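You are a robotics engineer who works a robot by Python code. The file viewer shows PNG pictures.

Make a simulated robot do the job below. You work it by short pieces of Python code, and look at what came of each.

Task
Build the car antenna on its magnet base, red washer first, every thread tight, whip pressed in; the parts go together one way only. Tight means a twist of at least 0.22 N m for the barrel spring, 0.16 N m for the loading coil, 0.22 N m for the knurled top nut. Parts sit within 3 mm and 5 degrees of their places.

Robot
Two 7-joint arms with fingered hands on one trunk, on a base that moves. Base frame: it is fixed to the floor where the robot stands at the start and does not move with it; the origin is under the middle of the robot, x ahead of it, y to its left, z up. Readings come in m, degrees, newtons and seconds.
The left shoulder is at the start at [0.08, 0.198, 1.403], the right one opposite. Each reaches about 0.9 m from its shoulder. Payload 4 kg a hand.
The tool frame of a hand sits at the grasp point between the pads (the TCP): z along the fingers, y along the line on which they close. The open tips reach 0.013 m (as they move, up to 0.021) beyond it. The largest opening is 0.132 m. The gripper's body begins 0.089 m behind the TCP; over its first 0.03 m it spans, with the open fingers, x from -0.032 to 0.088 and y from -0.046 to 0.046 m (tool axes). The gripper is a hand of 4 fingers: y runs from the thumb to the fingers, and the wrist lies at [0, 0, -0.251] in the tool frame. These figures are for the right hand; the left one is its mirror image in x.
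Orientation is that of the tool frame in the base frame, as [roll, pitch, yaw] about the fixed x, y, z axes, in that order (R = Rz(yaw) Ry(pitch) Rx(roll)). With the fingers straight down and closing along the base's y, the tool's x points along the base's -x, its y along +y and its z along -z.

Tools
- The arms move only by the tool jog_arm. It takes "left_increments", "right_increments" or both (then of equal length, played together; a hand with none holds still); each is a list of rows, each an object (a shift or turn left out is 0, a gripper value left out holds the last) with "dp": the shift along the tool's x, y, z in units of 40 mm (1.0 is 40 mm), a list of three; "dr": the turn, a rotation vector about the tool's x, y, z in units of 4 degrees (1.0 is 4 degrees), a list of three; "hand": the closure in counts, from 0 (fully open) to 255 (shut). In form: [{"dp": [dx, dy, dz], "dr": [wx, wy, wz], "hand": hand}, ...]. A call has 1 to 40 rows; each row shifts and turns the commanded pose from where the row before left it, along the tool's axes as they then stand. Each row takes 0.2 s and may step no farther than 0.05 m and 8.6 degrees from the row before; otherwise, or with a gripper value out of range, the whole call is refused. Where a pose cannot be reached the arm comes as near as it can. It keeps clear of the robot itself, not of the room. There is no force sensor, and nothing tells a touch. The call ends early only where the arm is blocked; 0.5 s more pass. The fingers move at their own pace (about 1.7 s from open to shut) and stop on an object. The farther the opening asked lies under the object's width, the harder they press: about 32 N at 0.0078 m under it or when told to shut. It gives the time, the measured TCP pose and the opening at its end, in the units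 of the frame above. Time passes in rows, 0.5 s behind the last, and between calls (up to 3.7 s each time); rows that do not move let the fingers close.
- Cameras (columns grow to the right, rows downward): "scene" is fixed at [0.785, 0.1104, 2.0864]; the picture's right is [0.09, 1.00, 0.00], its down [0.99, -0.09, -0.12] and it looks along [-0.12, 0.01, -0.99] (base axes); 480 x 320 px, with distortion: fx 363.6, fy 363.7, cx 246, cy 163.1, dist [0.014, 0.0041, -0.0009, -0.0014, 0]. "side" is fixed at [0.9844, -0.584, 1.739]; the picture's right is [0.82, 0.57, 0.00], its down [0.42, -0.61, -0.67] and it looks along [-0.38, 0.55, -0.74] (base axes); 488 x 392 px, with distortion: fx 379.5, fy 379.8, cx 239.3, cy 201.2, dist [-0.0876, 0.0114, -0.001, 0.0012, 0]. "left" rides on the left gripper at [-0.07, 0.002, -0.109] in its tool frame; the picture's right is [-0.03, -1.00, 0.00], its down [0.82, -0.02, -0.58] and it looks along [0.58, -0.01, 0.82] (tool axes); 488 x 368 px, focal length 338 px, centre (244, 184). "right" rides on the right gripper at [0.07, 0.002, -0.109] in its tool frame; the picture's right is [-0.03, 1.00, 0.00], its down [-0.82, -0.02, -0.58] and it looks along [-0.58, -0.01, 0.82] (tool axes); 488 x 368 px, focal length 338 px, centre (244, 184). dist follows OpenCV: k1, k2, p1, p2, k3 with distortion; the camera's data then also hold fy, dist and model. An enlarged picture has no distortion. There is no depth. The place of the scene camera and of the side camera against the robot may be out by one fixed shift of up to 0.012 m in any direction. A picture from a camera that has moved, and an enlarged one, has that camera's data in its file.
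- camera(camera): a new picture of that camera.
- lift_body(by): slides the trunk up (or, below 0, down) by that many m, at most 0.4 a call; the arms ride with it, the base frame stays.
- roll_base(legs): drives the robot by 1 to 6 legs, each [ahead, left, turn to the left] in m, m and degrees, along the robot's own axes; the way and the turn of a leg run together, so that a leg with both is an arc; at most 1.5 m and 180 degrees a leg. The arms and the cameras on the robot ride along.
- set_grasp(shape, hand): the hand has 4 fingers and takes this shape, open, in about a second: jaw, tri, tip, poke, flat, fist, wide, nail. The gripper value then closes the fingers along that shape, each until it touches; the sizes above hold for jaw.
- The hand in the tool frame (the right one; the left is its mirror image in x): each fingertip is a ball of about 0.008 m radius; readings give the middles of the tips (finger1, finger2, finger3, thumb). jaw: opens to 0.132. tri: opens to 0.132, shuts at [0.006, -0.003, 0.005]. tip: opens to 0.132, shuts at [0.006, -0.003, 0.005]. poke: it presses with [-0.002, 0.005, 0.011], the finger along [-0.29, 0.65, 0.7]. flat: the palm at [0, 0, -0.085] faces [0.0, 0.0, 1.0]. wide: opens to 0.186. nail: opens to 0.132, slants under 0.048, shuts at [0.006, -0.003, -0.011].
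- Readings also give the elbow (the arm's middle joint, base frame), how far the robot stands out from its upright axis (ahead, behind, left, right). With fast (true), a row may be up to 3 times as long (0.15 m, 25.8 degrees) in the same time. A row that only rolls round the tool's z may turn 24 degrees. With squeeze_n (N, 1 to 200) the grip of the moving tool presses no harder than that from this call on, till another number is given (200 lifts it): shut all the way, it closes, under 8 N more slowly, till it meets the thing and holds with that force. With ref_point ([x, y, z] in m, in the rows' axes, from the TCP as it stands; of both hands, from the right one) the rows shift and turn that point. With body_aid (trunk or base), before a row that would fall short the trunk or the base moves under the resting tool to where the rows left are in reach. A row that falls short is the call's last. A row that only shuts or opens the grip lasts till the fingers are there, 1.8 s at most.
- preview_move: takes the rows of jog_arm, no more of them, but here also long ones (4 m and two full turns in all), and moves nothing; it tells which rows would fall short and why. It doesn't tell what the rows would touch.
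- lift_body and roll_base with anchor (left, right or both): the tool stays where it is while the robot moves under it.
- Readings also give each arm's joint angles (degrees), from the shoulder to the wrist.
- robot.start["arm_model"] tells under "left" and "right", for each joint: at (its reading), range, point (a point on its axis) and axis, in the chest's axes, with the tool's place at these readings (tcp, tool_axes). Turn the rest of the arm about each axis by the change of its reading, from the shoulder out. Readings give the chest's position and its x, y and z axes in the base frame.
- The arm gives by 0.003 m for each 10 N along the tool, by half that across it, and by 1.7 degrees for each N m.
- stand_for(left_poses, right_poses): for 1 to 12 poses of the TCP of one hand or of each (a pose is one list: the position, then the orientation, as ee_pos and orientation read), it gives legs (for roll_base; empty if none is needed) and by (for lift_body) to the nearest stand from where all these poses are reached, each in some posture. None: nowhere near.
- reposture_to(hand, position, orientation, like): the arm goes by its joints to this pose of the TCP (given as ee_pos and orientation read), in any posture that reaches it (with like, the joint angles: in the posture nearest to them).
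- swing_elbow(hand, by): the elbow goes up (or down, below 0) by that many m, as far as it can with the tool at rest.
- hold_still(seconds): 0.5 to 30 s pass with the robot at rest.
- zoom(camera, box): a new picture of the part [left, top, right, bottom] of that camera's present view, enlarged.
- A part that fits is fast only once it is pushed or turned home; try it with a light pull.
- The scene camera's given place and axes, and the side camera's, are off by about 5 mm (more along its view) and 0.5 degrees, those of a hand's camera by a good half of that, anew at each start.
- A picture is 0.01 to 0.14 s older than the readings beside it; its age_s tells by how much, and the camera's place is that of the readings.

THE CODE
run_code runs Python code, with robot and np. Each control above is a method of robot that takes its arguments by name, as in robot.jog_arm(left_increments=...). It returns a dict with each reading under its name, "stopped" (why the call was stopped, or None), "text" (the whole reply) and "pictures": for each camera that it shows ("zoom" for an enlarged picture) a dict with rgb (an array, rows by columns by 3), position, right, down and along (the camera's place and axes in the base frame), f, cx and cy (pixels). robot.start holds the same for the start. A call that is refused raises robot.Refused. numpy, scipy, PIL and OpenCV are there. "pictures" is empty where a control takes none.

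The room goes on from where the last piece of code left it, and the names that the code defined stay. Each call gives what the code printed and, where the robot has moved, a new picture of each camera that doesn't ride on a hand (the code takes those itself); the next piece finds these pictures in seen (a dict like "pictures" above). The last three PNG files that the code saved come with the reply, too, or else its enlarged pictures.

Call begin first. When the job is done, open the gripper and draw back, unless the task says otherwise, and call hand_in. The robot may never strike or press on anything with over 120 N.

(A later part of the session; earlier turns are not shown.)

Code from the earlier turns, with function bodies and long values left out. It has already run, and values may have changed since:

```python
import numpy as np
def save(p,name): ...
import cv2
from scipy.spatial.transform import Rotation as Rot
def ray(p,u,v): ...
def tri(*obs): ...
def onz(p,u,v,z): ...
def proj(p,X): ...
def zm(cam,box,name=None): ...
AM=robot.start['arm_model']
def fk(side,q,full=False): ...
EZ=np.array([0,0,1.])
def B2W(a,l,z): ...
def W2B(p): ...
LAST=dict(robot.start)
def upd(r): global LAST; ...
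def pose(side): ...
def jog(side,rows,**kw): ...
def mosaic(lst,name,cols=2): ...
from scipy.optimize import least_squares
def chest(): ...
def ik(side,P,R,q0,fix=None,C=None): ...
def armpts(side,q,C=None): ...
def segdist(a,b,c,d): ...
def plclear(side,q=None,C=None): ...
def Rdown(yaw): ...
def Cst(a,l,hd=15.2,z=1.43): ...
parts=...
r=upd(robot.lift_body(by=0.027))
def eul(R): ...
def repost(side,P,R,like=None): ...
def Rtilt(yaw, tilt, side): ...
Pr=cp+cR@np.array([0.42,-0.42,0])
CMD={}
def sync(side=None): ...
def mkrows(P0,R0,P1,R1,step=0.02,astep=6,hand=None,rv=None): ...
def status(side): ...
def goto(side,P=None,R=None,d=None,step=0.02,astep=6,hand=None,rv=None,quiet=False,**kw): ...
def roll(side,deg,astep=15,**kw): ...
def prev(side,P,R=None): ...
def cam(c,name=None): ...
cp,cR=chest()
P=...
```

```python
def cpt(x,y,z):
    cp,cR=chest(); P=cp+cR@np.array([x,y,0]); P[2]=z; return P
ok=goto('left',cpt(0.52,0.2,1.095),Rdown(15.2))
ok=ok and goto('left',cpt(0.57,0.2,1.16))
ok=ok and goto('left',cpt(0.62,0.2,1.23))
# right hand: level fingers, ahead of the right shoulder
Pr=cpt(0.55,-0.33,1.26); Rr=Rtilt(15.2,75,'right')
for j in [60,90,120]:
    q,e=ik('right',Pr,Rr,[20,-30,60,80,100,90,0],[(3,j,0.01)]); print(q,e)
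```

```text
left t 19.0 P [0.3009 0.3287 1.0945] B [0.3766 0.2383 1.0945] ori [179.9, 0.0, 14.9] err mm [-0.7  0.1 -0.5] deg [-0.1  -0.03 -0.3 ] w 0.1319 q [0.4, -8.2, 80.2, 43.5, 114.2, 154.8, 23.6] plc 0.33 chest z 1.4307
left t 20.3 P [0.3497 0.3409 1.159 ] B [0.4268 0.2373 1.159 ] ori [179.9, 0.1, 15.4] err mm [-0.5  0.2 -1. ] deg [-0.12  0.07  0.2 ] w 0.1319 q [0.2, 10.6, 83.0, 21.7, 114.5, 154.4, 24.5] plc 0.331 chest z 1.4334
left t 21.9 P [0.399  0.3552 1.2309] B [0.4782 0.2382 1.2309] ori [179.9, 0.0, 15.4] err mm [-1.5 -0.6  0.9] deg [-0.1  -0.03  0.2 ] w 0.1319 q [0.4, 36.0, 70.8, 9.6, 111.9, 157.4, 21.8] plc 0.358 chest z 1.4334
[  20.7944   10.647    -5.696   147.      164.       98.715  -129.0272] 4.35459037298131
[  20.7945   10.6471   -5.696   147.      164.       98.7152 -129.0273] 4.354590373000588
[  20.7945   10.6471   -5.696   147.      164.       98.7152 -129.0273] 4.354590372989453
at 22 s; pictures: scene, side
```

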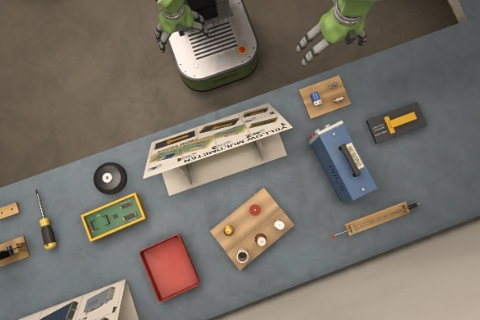

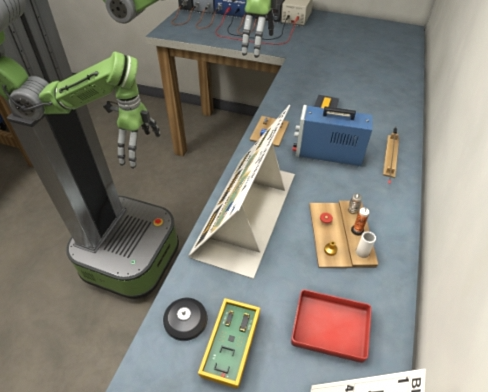

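```python
rs=np.random.RandomState(0)
def iks(side,P,R,C=None,n=14,show=True):
    rng=np.array(AM[side]['range']); out=[]
    for k in range(n):
        q0=rng[:,0]+(rng[:,1]-rng[:,0])*(0.15+0.7*rs.rand(7))
        q,e=ik(side,P,R,q0,C=C)
        if e<0.02:
            m=np.min(np.minimum(q-rng[:,0],rng[:,1]-q)); out.append((m,q))
    out.sort(key=lambda x:-x[0])
    if show:
        for m,q in out[:4]: print('  ',round(m),np.round(q))
    return out
BASE=np.array([0.6515,-0.333,0.8988]); print(W2B(BASE))
C=Cst(-0.03,-0.62)
for yaw,tilt in [(15,70),(45,70),(45,55),(70,60)]:
    print(yaw,tilt); R=Rtilt(yaw,tilt,'right'); iks('right',BASE-R[:,2]*0.04,R,C)
print('travel')
for x,y,z,yaw,tilt in [(0.6,-0.25,1.24,15,75),(0.6,-0.25,1.24,35,75),(0.5,-0.3,1.24,45,75)]:
    print(x,y,z,yaw,tilt); iks('right',cpt(x,y,z),Rtilt(yaw,tilt,'right'))
```

```text
[ 0.5414 -0.4922  0.8988]
15 70
   35 [-56.   8.   9.  57.  87.  63. -12.]
   31 [-56.  -1.  36.  33.  83.  61.  -4.]
   28 [-56.  12.   2.  62.  87.  63. -13.]
   20 [-56.  -2.  44.  22.  80.  61.   1.]
45 70
   43 [-37. -21.  46.  45.  88.   7.   0.]
   39 [-37. -22.  50.  41.  79.   7.  10.]
   34 [-37. -10.  18.  69. -40. -11. 138.]
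   31 [-37. -24.  57.  33.  58.   9.  31.]
45 55
   54 [-36. -11.  28.  71.   1. -38. 111.]
   51 [-36. -15.  36.  64.  -0. -36. 111.]
   49 [-36.  -9.  23.  74.   1. -39. 111.]
   42 [-36.  -6.  16.  79.   2. -41. 111.]
70 60
   51 [-19.  -7.  25.  65.  63. -48.  40.]
   51 [-19. -12.  39.  53.  66. -45.  35.]
   46 [-19.  -5.  20.  68.  63. -48.  41.]
   45 [-19.  -4.  19.  69.  62. -48.  41.]
travel
0.6 -0.25 1.24 15 75
   34 [ 11. -19.  38. 113.  31. -68.  99.]
   26 [ 11. -11.  26. 121.  31. -71. 101.]
   23 [ 11.  -9.  21. 124.  32. -73. 102.]
   19 [ 11.  -4.  13. 128.  32. -74. 103.]
0.6 -0.25 1.24 35 75
   36 [ 25.  -7.  29. 111.  70. -84.  81.]
   34 [ 25.  -6.  27. 113.  70. -84.  82.]
   28 [ 25.   1.  15. 119.  70. -86.  84.]
   10 [  25.  -24.   56.   93. -154.   78. -151.]
0.5 -0.3 1.24 45 75
   43 [  47.  -23.   50.  100.  105. -108.   74.]
   40 [  47.  -16.   40.  107.  105. -109.   78.]
   29 [  47.  -33.   66.   89.  103. -105.   68.]
   25 [  47.  -36.   70.   86.  103. -105.   66.]
at 22 s; pictures: none, as the robot has not moved
```

```python
r=upd(robot.roll_base(legs=[[-0.06,0,0]])); sync()
r=repost('right',cpt(0.58,-0.27,1.25),Rtilt(15.2,75,'right'),[11,-19,38,113,31,-68,99]); sync(); status('right'); status('left')
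print(LAST['robot x, y, heading'],LAST['stands out'])
cam('left','a.png'); cam('right','b.png')
```

```text
right t 28.4 P [ 0.4178 -0.1265  1.2521] B [ 0.37   -0.2316  1.2521] ori [179.5, -74.8, 15.9] err mm [0. 0. 0.] deg [0. 0. 0.] w 0.1315 q [16.5, -33.1, 58.8, 107.4, 38.3, -70.7, 95.3] plc 0.463 chest z 1.4132
left t 28.4 P [0.3403 0.3392 1.2311] B [0.4173 0.2381 1.2311] ori [179.9, -0.2, 15.3] err mm [0. 0. 0.] deg [0. 0. 0.] w 0.1319 q [0.4, 39.1, 72.2, 5.7, 110.5, 159.0, 20.4] plc 0.387 chest z 1.4132
[-0.2065, -0.0138, 15.2] [0.678, 0.275, 0.284, 0.353]
at 28 s; pictures: scene, side, a.png, b.png
```

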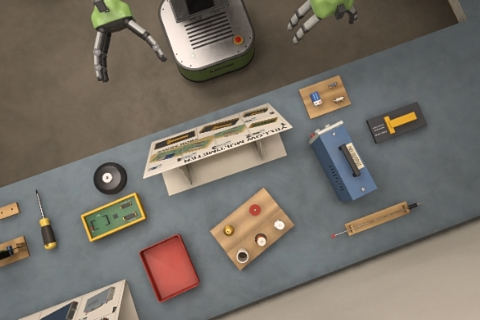

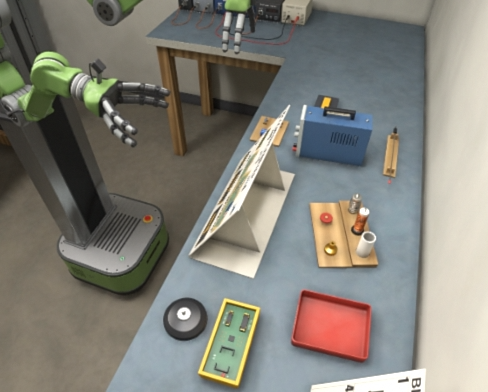

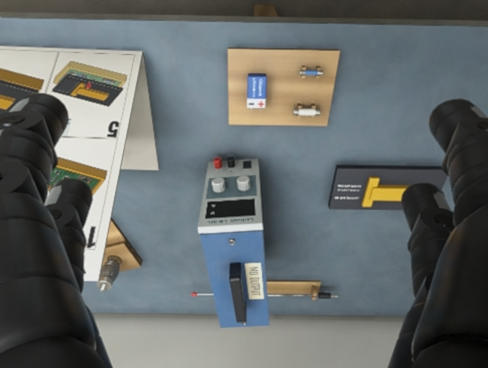

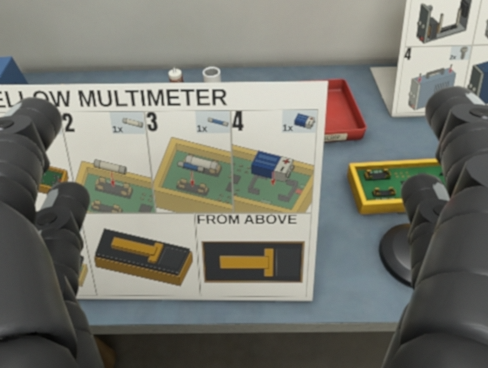

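```python
pl=cam('left'); print('leg',W2B(onz(pl,265,8,0.0)),W2B(onz(pl,265,15,0.5)),'edge',W2B(onz(pl,244,24,0.866)),W2B(onz(pl,480,26,0.866)),W2B(onz(pl,10,22,0.866)))
def where():
    cp,cR=chest(); b=W2B(cp); return b[0],b[1],np.degrees(np.arctan2(cR[1,0],cR[0,0]))
def drive(pts,hd=15.2):
    a,l,h=where(); legs=[]
    for (a1,l1) in pts:
        dW=B2W(a1-a,l1-l,0); c,s=np.cos(np.radians(h)),np.sin(np.radians(h))
        legs.append([float(c*dW[0]+s*dW[1]),float(-s*dW[0]+c*dW[1]),0.0]); a,l=a1,l1
    if abs(hd-h)>0.7: legs.append([0,0,float(hd-h)])
    r=upd(robot.roll_base(legs=legs)); sync(); print('at',np.round(where(),3),LAST['robot x, y, heading'],'t',LAST['time_s'])
    if r['stopped']: print(r['text'])
    return not r['stopped']
drive([(-0.2,-0.62),(-0.03,-0.62)]); status('left'); status('right')
cam('left','a.png'); cam('right','b.png')
```

```text
leg [0.5309 0.3118 0.    ] [0.4765 0.2842 0.5   ] edge [0.4315 0.2366 0.866 ] [0.4253 0.54   0.866 ] [ 0.4376 -0.0631  0.866 ]
at [-0.033 -0.623 14.767] [0.1231, -0.6152, 14.9] t 34.3
left t 34.3 P [ 0.6787 -0.2581  1.2303] B [ 0.5873 -0.427   1.2303] ori [180.0, 0.0, 15.0] err mm [0. 0. 0.] deg [0. 0. 0.] w 0.1319 q [0.4, 39.1, 72.3, 5.6, 110.4, 159.0, 20.4] plc 0.307 chest z 1.4138
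right t 34.3 P [ 0.7545 -0.7262  1.2516] B [ 0.5377 -0.8986  1.2516] ori [179.8, -74.8, 15.6] err mm [0. 0. 0.] deg [0. 0. 0.] w 0.1315 q [16.5, -33.1, 58.7, 107.4, 38.4, -70.7, 95.2] plc 0.651 chest z 1.4138
at 34 s; pictures: scene, side, a.png, b.png
```

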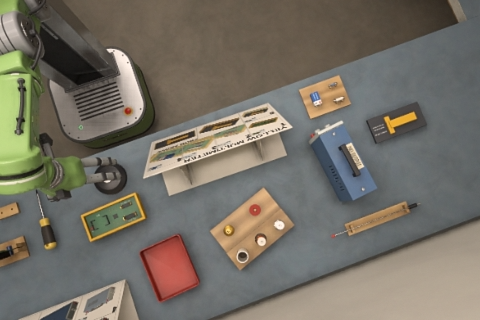

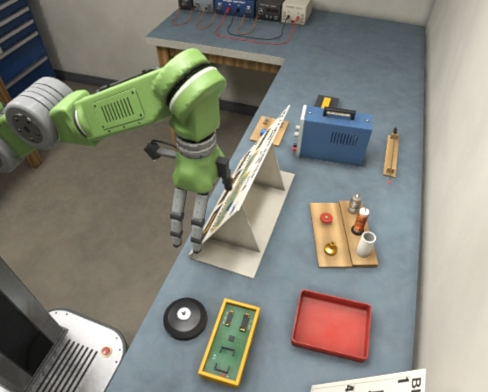

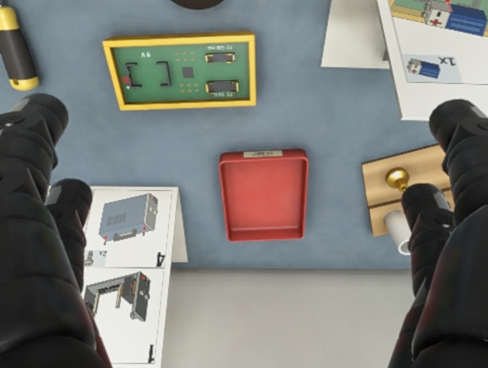

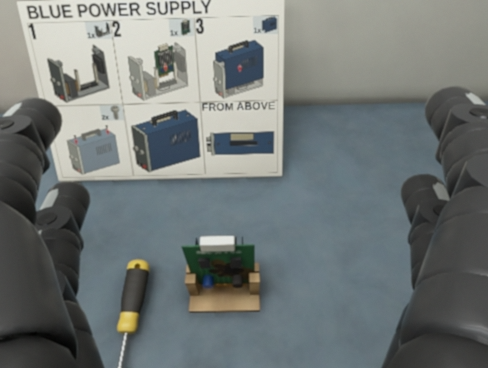

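```python
goto('left',[0.6515,-0.333,1.19],Rdown(15.2))
goto('left',[0.6515,-0.333,0.965])
p=cam('left','a.png')
uv=proj(p,[0.6515,-0.333,0.905]); print(uv)
zm('left',[uv[0]-60,max(0,uv[1]-45),uv[0]+60,max(0,uv[1]-45)+90],'b.png')
zm('side',[150,280,230,360],'c.png')
```

```text
left t 35.9 P [ 0.6508 -0.3344  1.1908] B [ 0.5404 -0.4933  1.1908] ori [-179.9, -0.1, 15.0] err mm [-0.7 -1.4  0.8] deg [ 0.12 -0.07 -0.2 ] w 0.1319 q [-7.1, 19.3, 84.2, 14.0, 108.7, 160.8, 26.1] plc 0.309 chest z 1.4187
left t 38.7 P [ 0.6515 -0.336   0.9664] B [ 0.5406 -0.4951  0.9664] ori [180.0, 0.0, 15.0] err mm [ 0.  -3.   1.4] deg [ 0.   0.  -0.2] w 0.1319 q [-7.2, 9.1, 52.4, 37.3, 137.9, 122.2, 55.4] plc 0.188 chest z 1.422
[247.2832 109.7292]
at 39 s; pictures: scene, side, a.png, b.png, c.png
```

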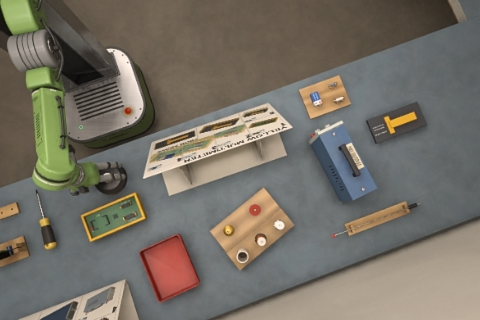

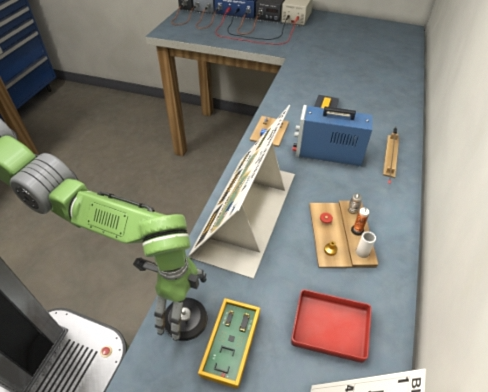

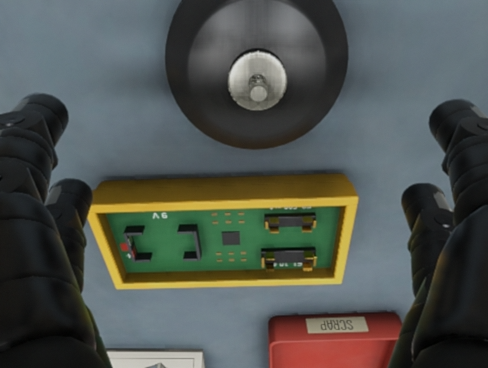

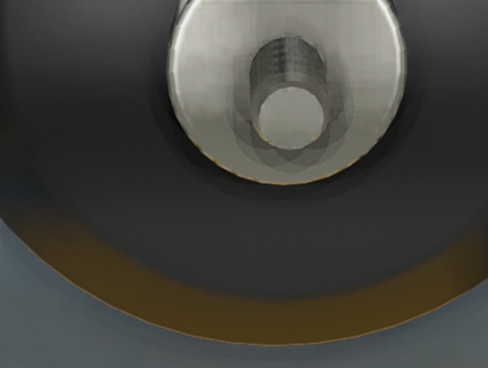

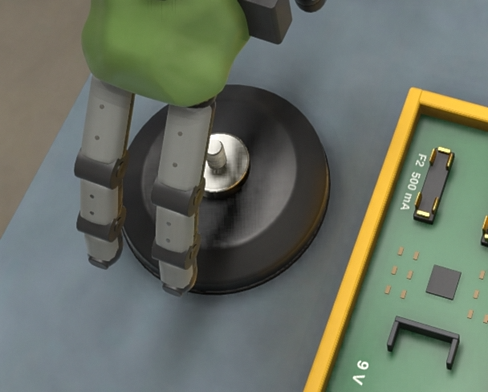

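```python
def zc(c,uv,w=120,name=None):
    W,H=(488,368) if c in('left','right') else ((480,320) if c=='scene' else (488,392))
    h=w*H/W; l=np.clip(uv[0]-w/2,0,W-w); t=np.clip(uv[1]-h/2,0,H-h)
    p=zm(c,[l,t,l+w,t+h],name)
    if c in('left','right'): p['tcp']=pose(c); p['cmd']=CMD[c]; p['q']=list(LAST[c+'_joint angles'])
    return p
CAL=[]
roll('left',-90)
for k in range(4):
    CAL.append(zc('left',(244,85),160))
    if k<3: roll('left',90)
mosaic([p['rgb'] for p in CAL],'a.png')
roll('left',-180)
```

```text
left t 40.4 P [ 0.651  -0.3361  0.9667] B [ 0.5401 -0.495   0.9667] ori [179.9, 0.0, 105.5] err mm [-0.5 -3.1  1.7] deg [ 0.03 -0.1   0.3 ] w 0.1319 q [-7.3, 13.0, 39.2, 51.0, 133.4, 129.3, 141.5] plc 0.189 chest z 1.422
left t 42.1 P [ 0.6512 -0.336   0.9661] B [ 0.5403 -0.495   0.9661] ori [179.9, -0.1, 15.2] err mm [-0.3 -3.   1.1] deg [-0.07 -0.12 -0.  ] w 0.1319 q [-7.2, 10.1, 48.0, 41.1, 137.6, 122.8, 55.1] plc 0.188 chest z 1.4288
left t 43.7 P [ 0.65   -0.3353  0.9655] B [ 0.5393 -0.494   0.9655] ori [179.8, 0.2, -74.8] err mm [-1.5 -2.3  0.5] deg [0.14 0.25 0.  ] w 0.1319 q [-7.3, 8.4, 56.5, 30.7, 140.4, 117.7, -31.9] plc 0.188 chest z 1.4288
left t 45.3 P [ 0.6495 -0.335   0.9659] B [ 0.5389 -0.4936  0.9659] ori [-180.0, -0.1, -164.9] err mm [-2.  -2.   0.9] deg [-0.03  0.1  -0.1 ] w 0.1319 q [-7.2, 7.5, 64.5, 19.1, 144.0, 111.0, -118.6] plc 0.188 chest z 1.4334
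left t 48.8 P [ 0.65   -0.3349  0.9656] B [ 0.5395 -0.4936  0.9656] ori [-179.9, 0.1, 15.0] err mm [-1.5 -1.9  0.6] deg [ 0.07  0.12 -0.2 ] w 0.1319 q [-7.2, 11.5, 44.0, 44.0, 136.8, 123.7, 54.4] plc 0.187 chest z 1.4334
at 49 s; pictures: scene, side, a.png
```

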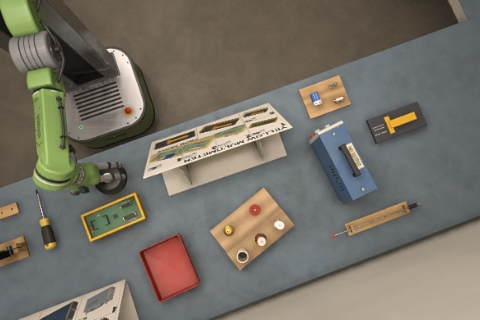

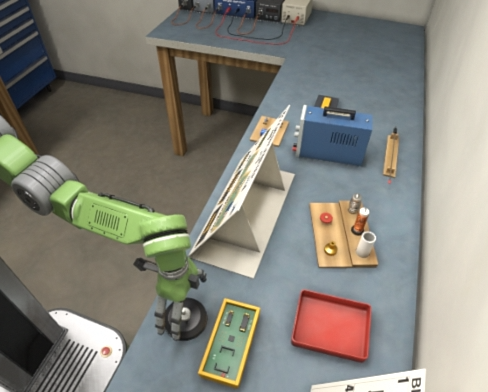

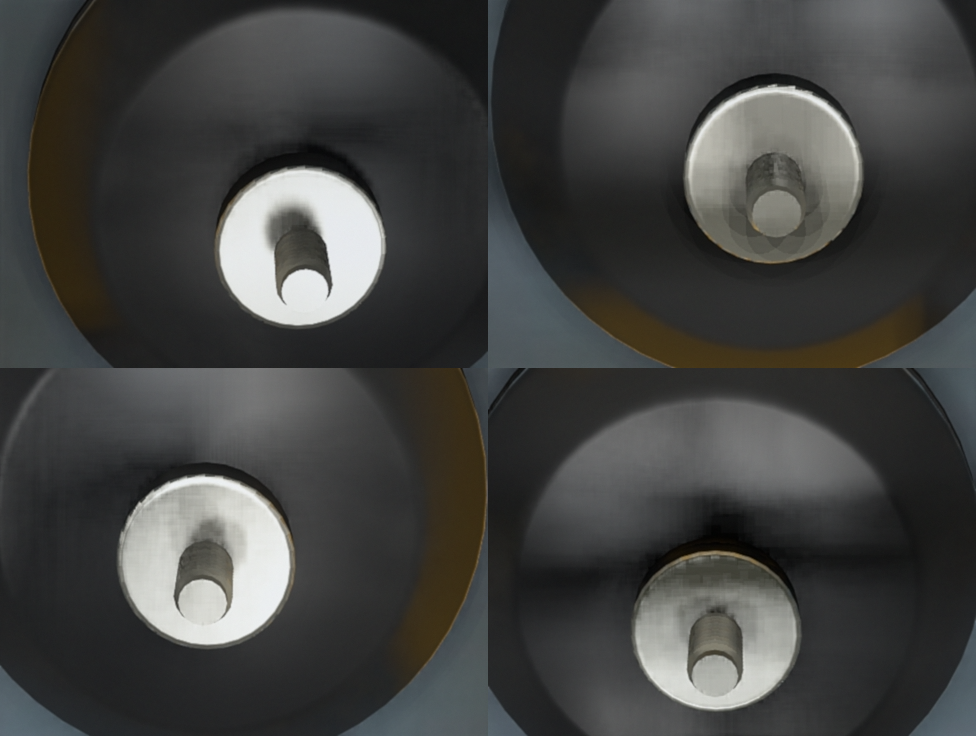

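```python
picks=[(305,290),(288,213),(204,233),(227,307)]
X,res=tri(*[(p,*uv) for p,uv in zip(CAL,picks)]); print(X,res)
STUD=X
def aimed(R,dist,off=(0,0)):  # TCP so that the stud lies on the tool axis, dist ahead
    return STUD-R[:,2]*dist+R[:,0]*off[0]+R[:,1]*off[1]
R0=Rdown(15.2)
views=[(R0,0.022,(0,0)),(R0@Rot.from_euler('y',20,degrees=True).as_matrix(),0.04,(0,0)),(R0@Rot.from_euler('y',-15,degrees=True).as_matrix(),0.04,(0,0)),
       (R0@Rot.from_euler('x',15,degrees=True).as_matrix(),0.05,(0,0)),(R0@Rot.from_euler('x',-15,degrees=True).as_matrix(),0.05,(0,0)),(R0,0.12,(-0.03,0))]
for R,d,o in views:
    print(np.round(W2B(aimed(R,d,o)),3), np.round(W2B(aimed(R,d,o)-R[:,2]*0.251),3))
```

```text
[ 0.6404 -0.3337  0.9117] [0.0032 0.002  0.0022 0.0018]
[ 0.531 -0.49   0.934] [ 0.531 -0.49   1.185]
[ 0.517 -0.49   0.949] [ 0.431 -0.49   1.185]
[ 0.541 -0.49   0.95 ] [ 0.606 -0.49   1.193]
[ 0.531 -0.503  0.96 ] [ 0.531 -0.568  1.202]
[ 0.531 -0.477  0.96 ] [ 0.531 -0.412  1.202]
[ 0.501 -0.49   1.032] [ 0.501 -0.49   1.283]
at 49 s; pictures: none, as the robot has not moved
```

```python
sync()
CAL2=[]
for R,d,o in views:
    if not goto('left',aimed(R,d,o),R): break
    p=cam('left'); CAL2.append(zc('left',proj(p,STUD),120))
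goto('left',aimed(R0,0.1),R0)
mosaic([p['rgb'] for p in CAL2],'a.png',3)
```

```text
left t 49.6 P [ 0.6413 -0.3334  0.9325] B [ 0.5315 -0.4899  0.9325] ori [179.9, -0.2, 15.5] err mm [ 0.9  0.3 -1.2] deg [-0.04 -0.22  0.3 ] w 0.1319 q [-6.9, 9.9, 40.3, 46.1, 140.1, 118.2, 57.8] plc 0.187 chest z 1.4335
left t 50.9 P [ 0.6264 -0.3377  0.9503] B [ 0.5159 -0.4901  0.9503] ori [179.9, -20.0, 15.7] err mm [-0.8 -0.5  1.1] deg [-0.09 -0.03  0.47] w 0.1319 q [-8.6, -11.9, 44.3, 71.7, 145.6, 101.5, 67.8] plc 0.234 chest z 1.4324
left t 52.7 P [ 0.6512 -0.3316  0.9498] B [ 0.5415 -0.4907  0.9498] ori [179.8, 15.1, 15.4] err mm [ 0.8 -0.7 -0.5] deg [-0.21  0.05  0.25] w 0.1319 q [-5.8, 34.2, 28.1, 24.5, 137.0, 126.9, 51.7] plc 0.166 chest z 1.4329
left t 53.9 P [ 0.6437 -0.3459  0.9597] B [ 0.5305 -0.5026  0.9597] ori [-165.3, -0.1, 15.7] err mm [-0.1  0.3 -0.3] deg [-0.26 -0.18  0.5 ] w 0.1319 q [-15.5, 12.3, 45.1, 38.7, 122.7, 123.8, 61.4] plc 0.24 chest z 1.4331
left t 55.5 P [ 0.6388 -0.3202  0.9608] B [ 0.5325 -0.4765  0.9608] ori [165.1, -0.1, 15.5] err mm [1.8 1.  0.8] deg [ 0.12 -0.07  0.3 ] w 0.1319 q [2.2, 7.6, 44.7, 46.7, 152.7, 122.6, 48.4] plc 0.14 chest z 1.4332
left t 56.8 P [ 0.6112 -0.3427  1.0326] B [ 0.5    -0.491   1.0326] ori [179.7, -0.2, 15.6] err mm [-0.2 -1.2  0.9] deg [-0.24 -0.27  0.4 ] w 0.1319 q [-7.4, -2.3, 63.4, 48.5, 126.0, 140.3, 44.1] plc 0.223 chest z 1.4326
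left t 57.8 P [ 0.6392 -0.3339  1.0129] B [ 0.5293 -0.4898  1.0129] ori [179.7, -0.1, 15.6] err mm [-1.2 -0.2  1.2] deg [-0.26 -0.18  0.4 ] w 0.1319 q [-6.8, 6.9, 53.8, 45.3, 130.7, 133.9, 48.1] plc 0.199 chest z 1.4332
at 58 s; pictures: scene, side, a.png
```

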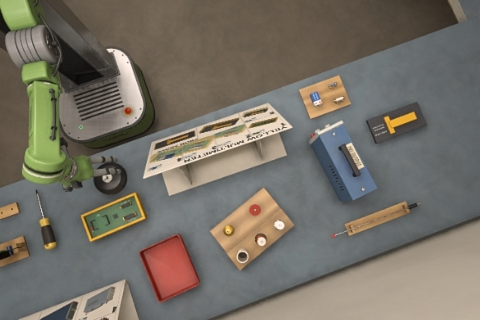

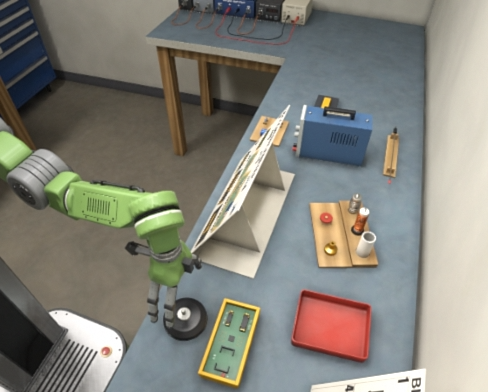

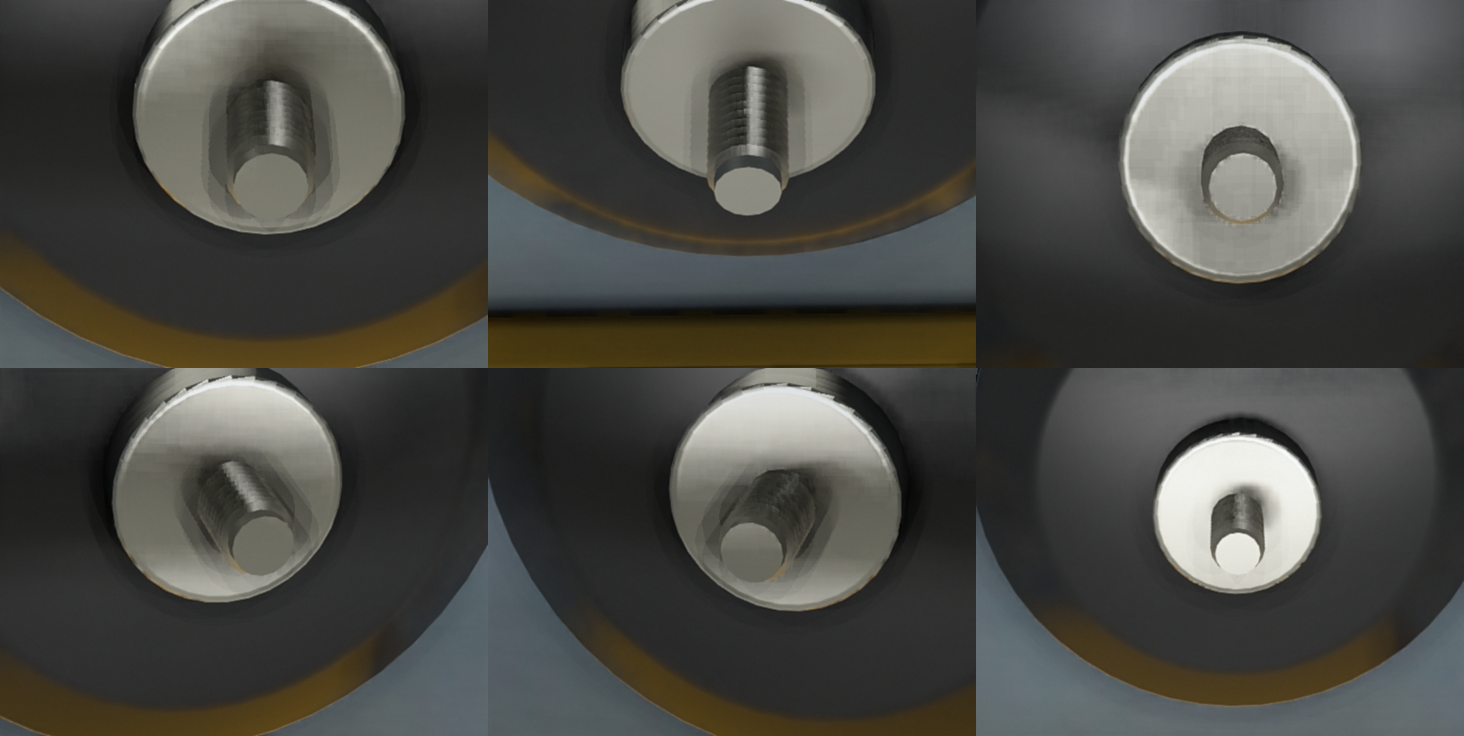

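```python
picks2=[(271,186),(260,191),(267,186),(262,177),(264,184),(262,185)]
OBS=list(zip(CAL,picks))+list(zip(CAL2,picks2))
def camR(p): return np.array([p['right'],p['down'],p['along']]).T
for p,_ in OBS[:5]:
    P,R=p['tcp']; print(R.T@(p['position']-P), np.round(Rot.from_matrix(R.T@camR(p)).as_euler('xyz',degrees=True),2))
MOUNT0={}
p=OBS[0][0]
MOUNT0['left']=(np.mean([o[0]['tcp'][1].T@(o[0]['position']-o[0]['tcp'][0]) for o in OBS],0),Rot.from_matrix([o[0]['tcp'][1].T@camR(o[0]) for o in OBS]).mean().as_matrix())
def withpose(p,P,R,m):
    q=dict(p); Rc=R@m[1]; q['position']=P+R@m[0]; q['right'],q['down'],q['along']=Rc.T; return q
def fit(key):
    def f(x):
        m=(MOUNT0['left'][0]+x[3:6],MOUNT0['left'][1]@Rot.from_rotvec(x[6:9]).as_matrix()); e=[]
        for p,uv in OBS:
            q=withpose(p,*p[key],m); d=np.linalg.norm(x[:3]-q['position'])
            e+=list((proj(q,x[:3])-uv)/q['f']*d/0.0006)
        return np.array(e+list(x[3:6]/0.003)+list(x[6:9]/np.radians(0.3)))
    s=least_squares(f,np.r_[STUD,np.zeros(6)],x_scale=0.001)
    cov=np.linalg.inv(s.jac.T@s.jac)
    print(key,s.x[:3],s.x[3:6]*1000,np.degrees(s.x[6:9]),'\n sd',np.sqrt(np.diag(cov))[:6]*1000,'\n',np.round(s.fun[:20]*0.6,2)); return s.x
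x1=fit('tcp'); x2=fit('cmd')
```

```text
[-0.0696 -0.0001 -0.1091] [-35.3    0.07 -91.6 ]
[-0.0705  0.0014 -0.1088] [-35.31  -0.05 -91.45]
[-0.0689  0.0019 -0.1103] [-35.41   0.15 -91.43]
[-0.0701  0.0012 -0.1085] [-35.26   0.02 -91.47]
[-0.0702  0.0018 -0.1093] [-35.29  -0.02 -91.55]
tcp [ 0.6408 -0.3326  0.9113] [-0.4882  1.9219 -0.1205] [-0.194  -0.0117  0.089 ] 
 sd [0.256  0.2401 1.0891 1.3672 0.7708 2.3598] 
 [-0.01  1.    0.83 -0.41  0.45  0.46 -0.14 -0.47 -0.26  0.22 -0.15 -0.34 -0.05  0.13 -0.24  0.55 -0.61 -1.74  0.07  0.59]
cmd [ 0.6415 -0.3312  0.912 ] [-0.1984  1.2097 -2.603 ] [-0.2321 -0.1367 -0.1918] 
 sd [0.2561 0.24   1.0855 1.3679 0.7782 2.3587] 
 [ 0.1  -1.03 -1.11 -1.   -0.83 -0.04 -0.09  0.09  0.49  0.37  0.62 -0.34 -0.19  0.35  0.82  0.16  0.39  0.75 -0.21  0.75]
at 58 s; pictures: none, as the robot has not moved
```

```python
m0=MOUNT0['left']
for p,_ in OBS:
    R=camR(p)@m0[1].T; p['pic']=(p['position']-R@m0[0],R)
x3=fit('pic')
for p,_ in OBS:
    P=(p['pic'][0]+p['tcp'][0])/2; R=Rot.from_matrix([p['pic'][1],p['tcp'][1]]).mean().as_matrix(); p['avg']=(P,R)
x4=fit('avg')
print(m0)
a=cam('left'); b=cam('left'); c=zc('left',(244,100)); print(a['position'],b['position'],c['position'])
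```

```text
pic [ 0.6404 -0.3335  0.9123] [0.4582 1.6943 0.2163] [ 0.0147 -0.2036  0.0011] 
 sd [0.2556 0.2399 1.0922 1.3597 0.7675 2.3632] 
 [-0.93  0.13  0.52 -0.27  0.16 -0.53  0.64  0.85 -0.52  0.02  0.35 -0.65 -0.3  -0.3   0.55  0.91  0.04  0.1  -0.59 -0.23]
avg [ 0.6406 -0.3331  0.9118] [-0.0272  1.8147  0.0586] [-0.0928 -0.1053  0.0453] 
 sd [0.2558 0.24   1.0906 1.3637 0.7692 2.3613] 
 [-0.47  0.57  0.68 -0.34  0.3  -0.04  0.25  0.19 -0.39  0.11  0.1  -0.49 -0.18 -0.09  0.16  0.72 -0.28 -0.81 -0.25  0.19]
(array([-0.0701,  0.0015, -0.1088]), array([[-0.026 ,  0.8155,  0.5782],
       [-0.9997, -0.0215, -0.0146],
       [ 0.0005, -0.5784,  0.8158]]))
[ 0.5722 -0.3541  1.1224] [ 0.5722 -0.3541  1.1224] [ 0.5722 -0.3541  1.1224]
at 58 s; pictures: 102_zoom.png
```

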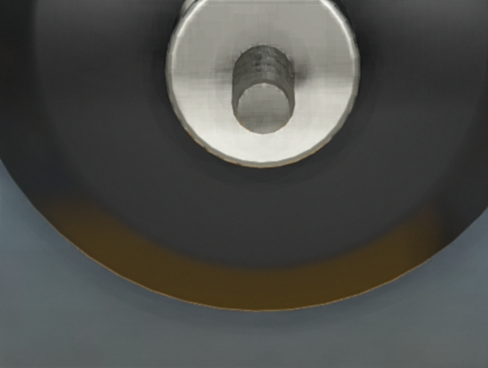

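```python
MOUNT={'left':(m0[0]+x4[3:6],m0[1]@Rot.from_rotvec(x4[6:9]).as_matrix())}
STUD=x4[:3].copy()
def fixp(p,side='left'):
    m=MOUNT0[side]; R=camR(p)@m[1].T; Pp=p['position']-R@m[0]
    if 'tcp' not in p: p['tcp']=pose(side)
    P=(Pp+p['tcp'][0])/2; Rm=Rot.from_matrix([R,p['tcp'][1]]).mean().as_matrix()
    q=withpose(p,P,Rm,MOUNT[side]); q['avg']=(P,Rm); return q
def intool(q,side='left'):
    return withpose(q,np.zeros(3),np.eye(3),MOUNT[side])
def circ(c,r,n=72,ax=EZ):
    ax=np.array(ax,float)/np.linalg.norm(ax); u=np.cross(ax,[0.3,0.9,0.1]); u/=np.linalg.norm(u); v=np.cross(ax,u)
    t=np.linspace(0,2*np.pi,n,endpoint=False)[:,None]; return np.array(c)+r*(np.cos(t)*u+np.sin(t)*v)
def projs(p,X):
    X=np.atleast_2d(X)-p['position']; z=X@p['along']
    return np.c_[p['cx']+p['f']*(X@p['right'])/z,p['cy']+p.get('fy',p['f'])*(X@p['down'])/z]
def over(p,circles=(),pts=(),S=1,gain=1.0):
    im=cv2.resize(np.clip(p['rgb']*gain,0,255).astype(np.uint8),None,fx=S,fy=S,interpolation=cv2.INTER_CUBIC).copy()
    cols=[(0,255,0),(255,0,255),(0,255,255),(255,255,0),(255,80,0),(80,160,255)]
    for k,c in enumerate(circles):
        for u,v in projs(p,circ(*c[:2],48,*c[2:])): cv2.circle(im,(int(round((u+.5)*S-.5)),int(round((v+.5)*S-.5))),1,cols[k%6],-1)
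    for k,X in enumerate(pts):
        u,v=projs(p,X)[0]; cv2.drawMarker(im,(int(round((u+.5)*S-.5)),int(round((v+.5)*S-.5))),cols[k%6],cv2.MARKER_CROSS,12,1)
    return im
def fitcirc(obs,c0,r0,zfix=None):
    # obs: list of (picture,[pixels on the circle]); level circle
    def f(x):
        e=[]; z=x[2] if zfix is None else zfix
        for p,uvs in obs:
            for uv in uvs: e.append((np.linalg.norm(onz(p,*uv,z)[:2]-x[:2])-x[3])*1000)
        if zfix is not None: e.append((x[2]-zfix)*1000)
        return e
    s=least_squares(f,np.r_[c0,r0],x_scale=0.001); return s.x,np.round(s.fun,2)
Q=[fixp(p) for p,_ in OBS]
print(tri((Q[0],300,246),(Q[1],285,174),(Q[2],206,194),(Q[3],229,263)))
print(fitcirc([(Q[0],[(215,245),(386,245),(300,329)]),(Q[1],[(196,175),(375,175),(285,265)]),(Q[2],[(117,195),(296,195),(205,281)]),(Q[3],[(144,265),(314,265),(229,343)]),(Q[5],[(133,88),(388,88)]),(Q[6],[(143,160),(385,160),(265,284)])],STUD-[0,0,0.017],0.015))
print(fitcirc([(Q[4],[(233,186),(309,186),(271,153),(271,220)]),(Q[5],[(226,191),(294,191),(260,167),(260,215)])],STUD,0.003,STUD[2]))
print(STUD)
```

```text
(array([ 0.6405, -0.3334,  0.8925]), array([0.0004, 0.0006, 0.0004, 0.0005]))
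(array([ 0.6406, -0.3332,  0.8951,  0.0158]), array([-0.32,  0.31, -0.46,  0.34, -0.51,  0.76,  0.55, -0.28,  0.01,  0.19, -0.36, -0.41,  0.15,  0.28, -0.57,  0.05,  0.28]))
(array([ 0.6409, -0.3328,  0.9118,  0.0041]), array([-0.21,  0.26,  0.36, -0.4 ,  0.26, -0.22, -0.4 ,  0.36,  0.  ]))
[ 0.6406 -0.3331  0.9118]
at 58 s; pictures: none, as the robot has not moved
```

```python
BOSSZ=0.8935
sync()
ok=goto('left',cpt(0.585,0.13,1.15),R0,step=0.03)
ok=ok and goto('left',cpt(0.62,0.2,1.24),step=0.03)
ok=ok and goto('right',cpt(0.55,-0.27,1.32),step=0.03)
if ok:
    drive([(0.186,-0.45)]); status('left'); status('right'); cam('left','a.png')
```

```text
left t 59.3 P [ 0.663  -0.3363  1.1487] B [ 0.5516 -0.4984  1.1487] ori [179.9, -0.1, 15.0] err mm [ 0.7 -0.3 -1.3] deg [-0.07 -0.12 -0.2 ] w 0.1319 q [-7.5, 17.0, 74.1, 22.6, 118.2, 150.2, 35.9] plc 0.276 chest z 1.4332
left t 60.7 P [ 0.6781 -0.2584  1.2393] B [ 0.5866 -0.4272  1.2393] ori [179.8, 0.0, 15.1] err mm [-0.5  1.4 -0.7] deg [-0.19 -0.05 -0.1 ] w 0.1319 q [0.4, 38.3, 71.5, 6.0, 113.6, 155.6, 23.3] plc 0.314 chest z 1.4324
right t 62.3 P [ 0.7287 -0.7318  1.3173] B [ 0.5113 -0.8973  1.3173] ori [179.5, -75.0, 15.7] err mm [-1.4  0.2 -2.7] deg [ 0.  -0.1  0.1] w 0.1315 q [17.9, -36.2, 66.3, 110.6, 41.9, -79.9, 100.2] plc 0.681 chest z 1.4324
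at [ 0.189 -0.448 14.809] [0.2945, -0.3843, 15.0] t 65.0
left t 65.0 P [ 0.849  -0.0292  1.2386] B [ 0.8116 -0.2508  1.2386] ori [179.9, -0.1, 15.1] err mm [0. 0. 0.] deg [0. 0. 0.] w 0.1319 q [0.3, 38.2, 71.6, 6.1, 113.4, 155.5, 23.4] plc 0.274 chest z 1.433
right t 65.0 P [ 0.899  -0.5039  1.3165] B [ 0.7354 -0.722   1.3165] ori [179.4, -74.8, 15.8] err mm [0. 0. 0.] deg [0. 0. 0.] w 0.1315 q [18.0, -36.2, 66.3, 110.6, 42.0, -79.9, 100.2] plc 0.446 chest z 1.433
at 65 s; pictures: scene, side, a.png
```

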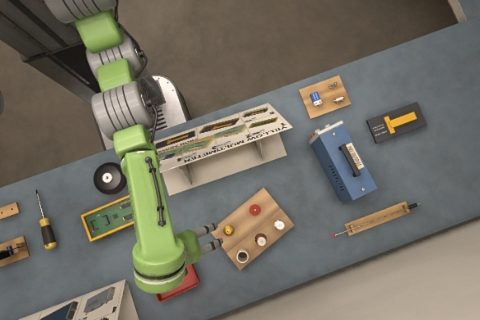

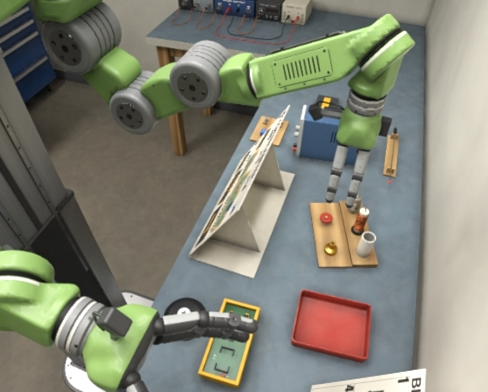

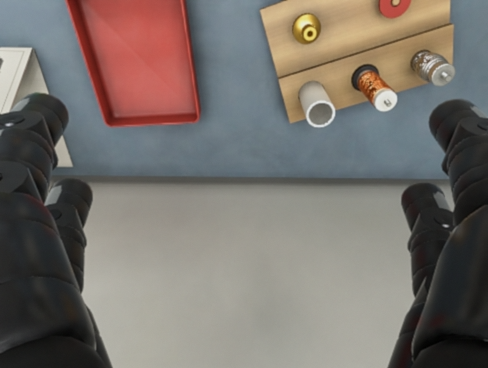

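```python
SH=np.array([-0.011,-0.0005,-0.004])
RB=Rdown(33.8)
W=np.array(parts['washer'])+SH
ok=goto('left',[W[0],W[1],1.2],RB,step=0.03)
ok=ok and goto('left',[W[0],W[1],1.04],step=0.03)
p=fixp(cam('left','a.png'))
V1={}
for n,P in parts.items():
    V1[n]=fixp(zc('left',proj(p,np.array(P)+SH),100 if n in('washer','nut') else 150))
mosaic([v['rgb'] for v in V1.values()],'b.png',3)
```

```text
left t 66.9 P [0.7831 0.1362 1.203 ] B [ 0.7914 -0.0739  1.203 ] ori [-179.9, -0.1, 33.6] err mm [-2.  -1.8  3. ] deg [ 0.14 -0.03 -0.2 ] w 0.1319 q [19.1, 36.4, 63.2, 15.1, 116.0, 152.5, 25.7] plc 0.244 chest z 1.4322
left t 68.6 P [0.7848 0.1377 1.0429] B [ 0.7934 -0.0729  1.0429] ori [-179.8, 0.0, 33.6] err mm [-0.3 -0.3  2.9] deg [ 0.17  0.11 -0.2 ] w 0.1319 q [19.1, 28.4, 40.0, 35.8, 132.1, 131.1, 41.9] plc 0.122 chest z 1.4322
at 69 s; pictures: scene, side, a.png, b.png
```

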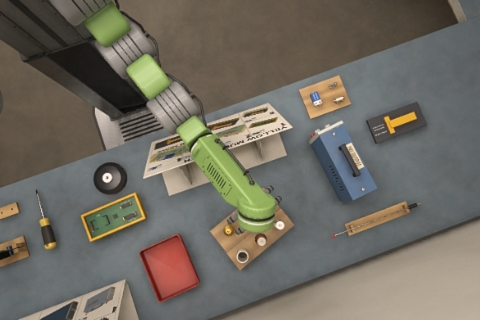

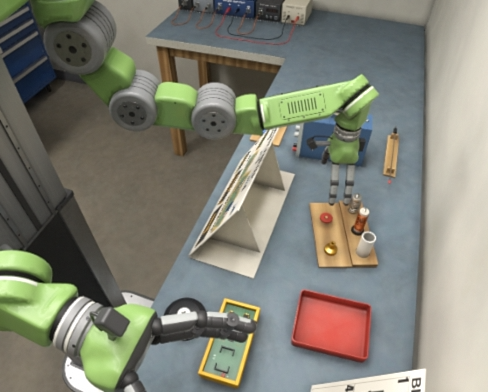

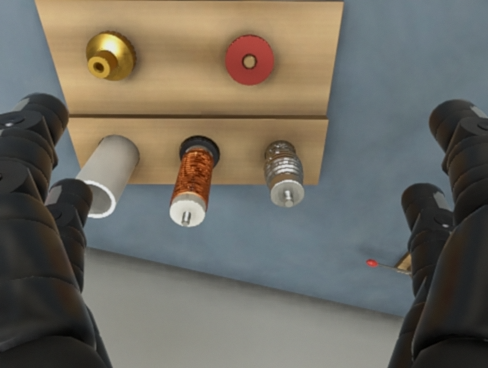

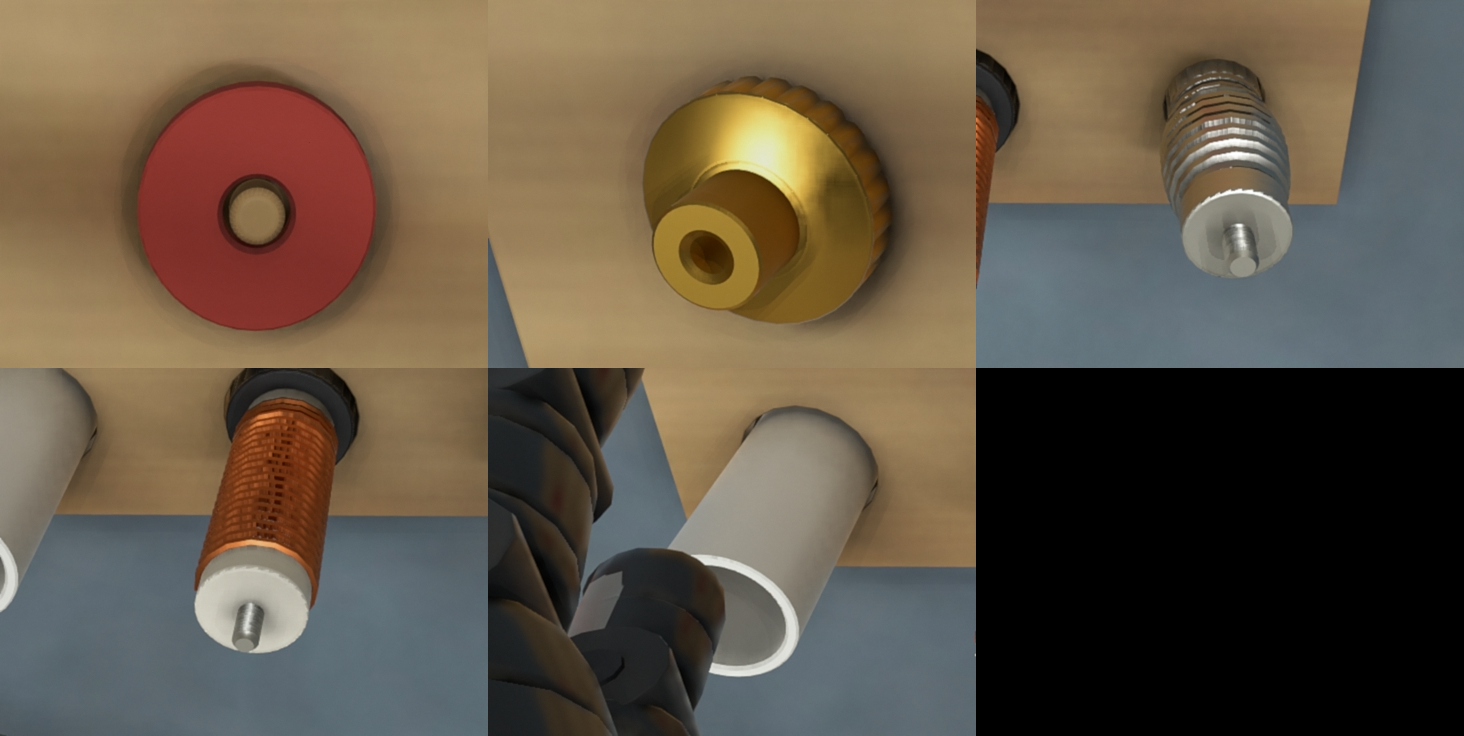

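```python
goto('left',d=B2W(0.01,-0.02,0.0),quiet=True)
roll('left',75)
p=fixp(cam('left')); V2={}; ims=[p['rgb']]
for n,P in parts.items():
    V2[n]=fixp(zc('left',proj(p,np.array(P)+SH),100 if n in('washer','nut') else 150))
mosaic([v['rgb'] for v in V2.values()]+ims,'a.png',3)
roll('left',-150)
p=fixp(cam('left')); V3={}; ims=[p['rgb']]
for n,P in parts.items():
    V3[n]=fixp(zc('left',proj(p,np.array(P)+SH),100 if n in('washer','nut') else 150))
mosaic([v['rgb'] for v in V3.values()]+ims,'b.png',3)
roll('left',75)
```

```text
left t 70.9 P [0.7993 0.1194 1.0429] B [ 0.8026 -0.0943  1.0429] ori [179.8, 0.2, -41.3] err mm [-0.7 -1.9  2.9] deg [-0.02  0.28 -0.1 ] w 0.1319 q [16.8, 28.0, 48.6, 22.9, 136.8, 123.8, -26.2] plc 0.138 chest z 1.4332
left t 73.3 P [0.7992 0.1193 1.0429] B [ 0.8025 -0.0944  1.0429] ori [-179.9, -0.1, 109.0] err mm [-0.8 -2.   2.9] deg [0.06 0.13 0.2 ] w 0.1319 q [16.8, 32.4, 28.7, 45.9, 128.7, 136.3, 116.1] plc 0.111 chest z 1.4332
left t 74.7 P [0.7978 0.1196 1.0423] B [ 0.8012 -0.0938  1.0423] ori [-179.8, 0.3, 33.6] err mm [-2.2 -1.7  2.3] deg [-0.    0.36 -0.2 ] w 0.1319 q [16.8, 29.2, 39.8, 34.3, 132.8, 130.0, 44.9] plc 0.124 chest z 1.4332
at 75 s; pictures: scene, side, a.png, b.png
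```

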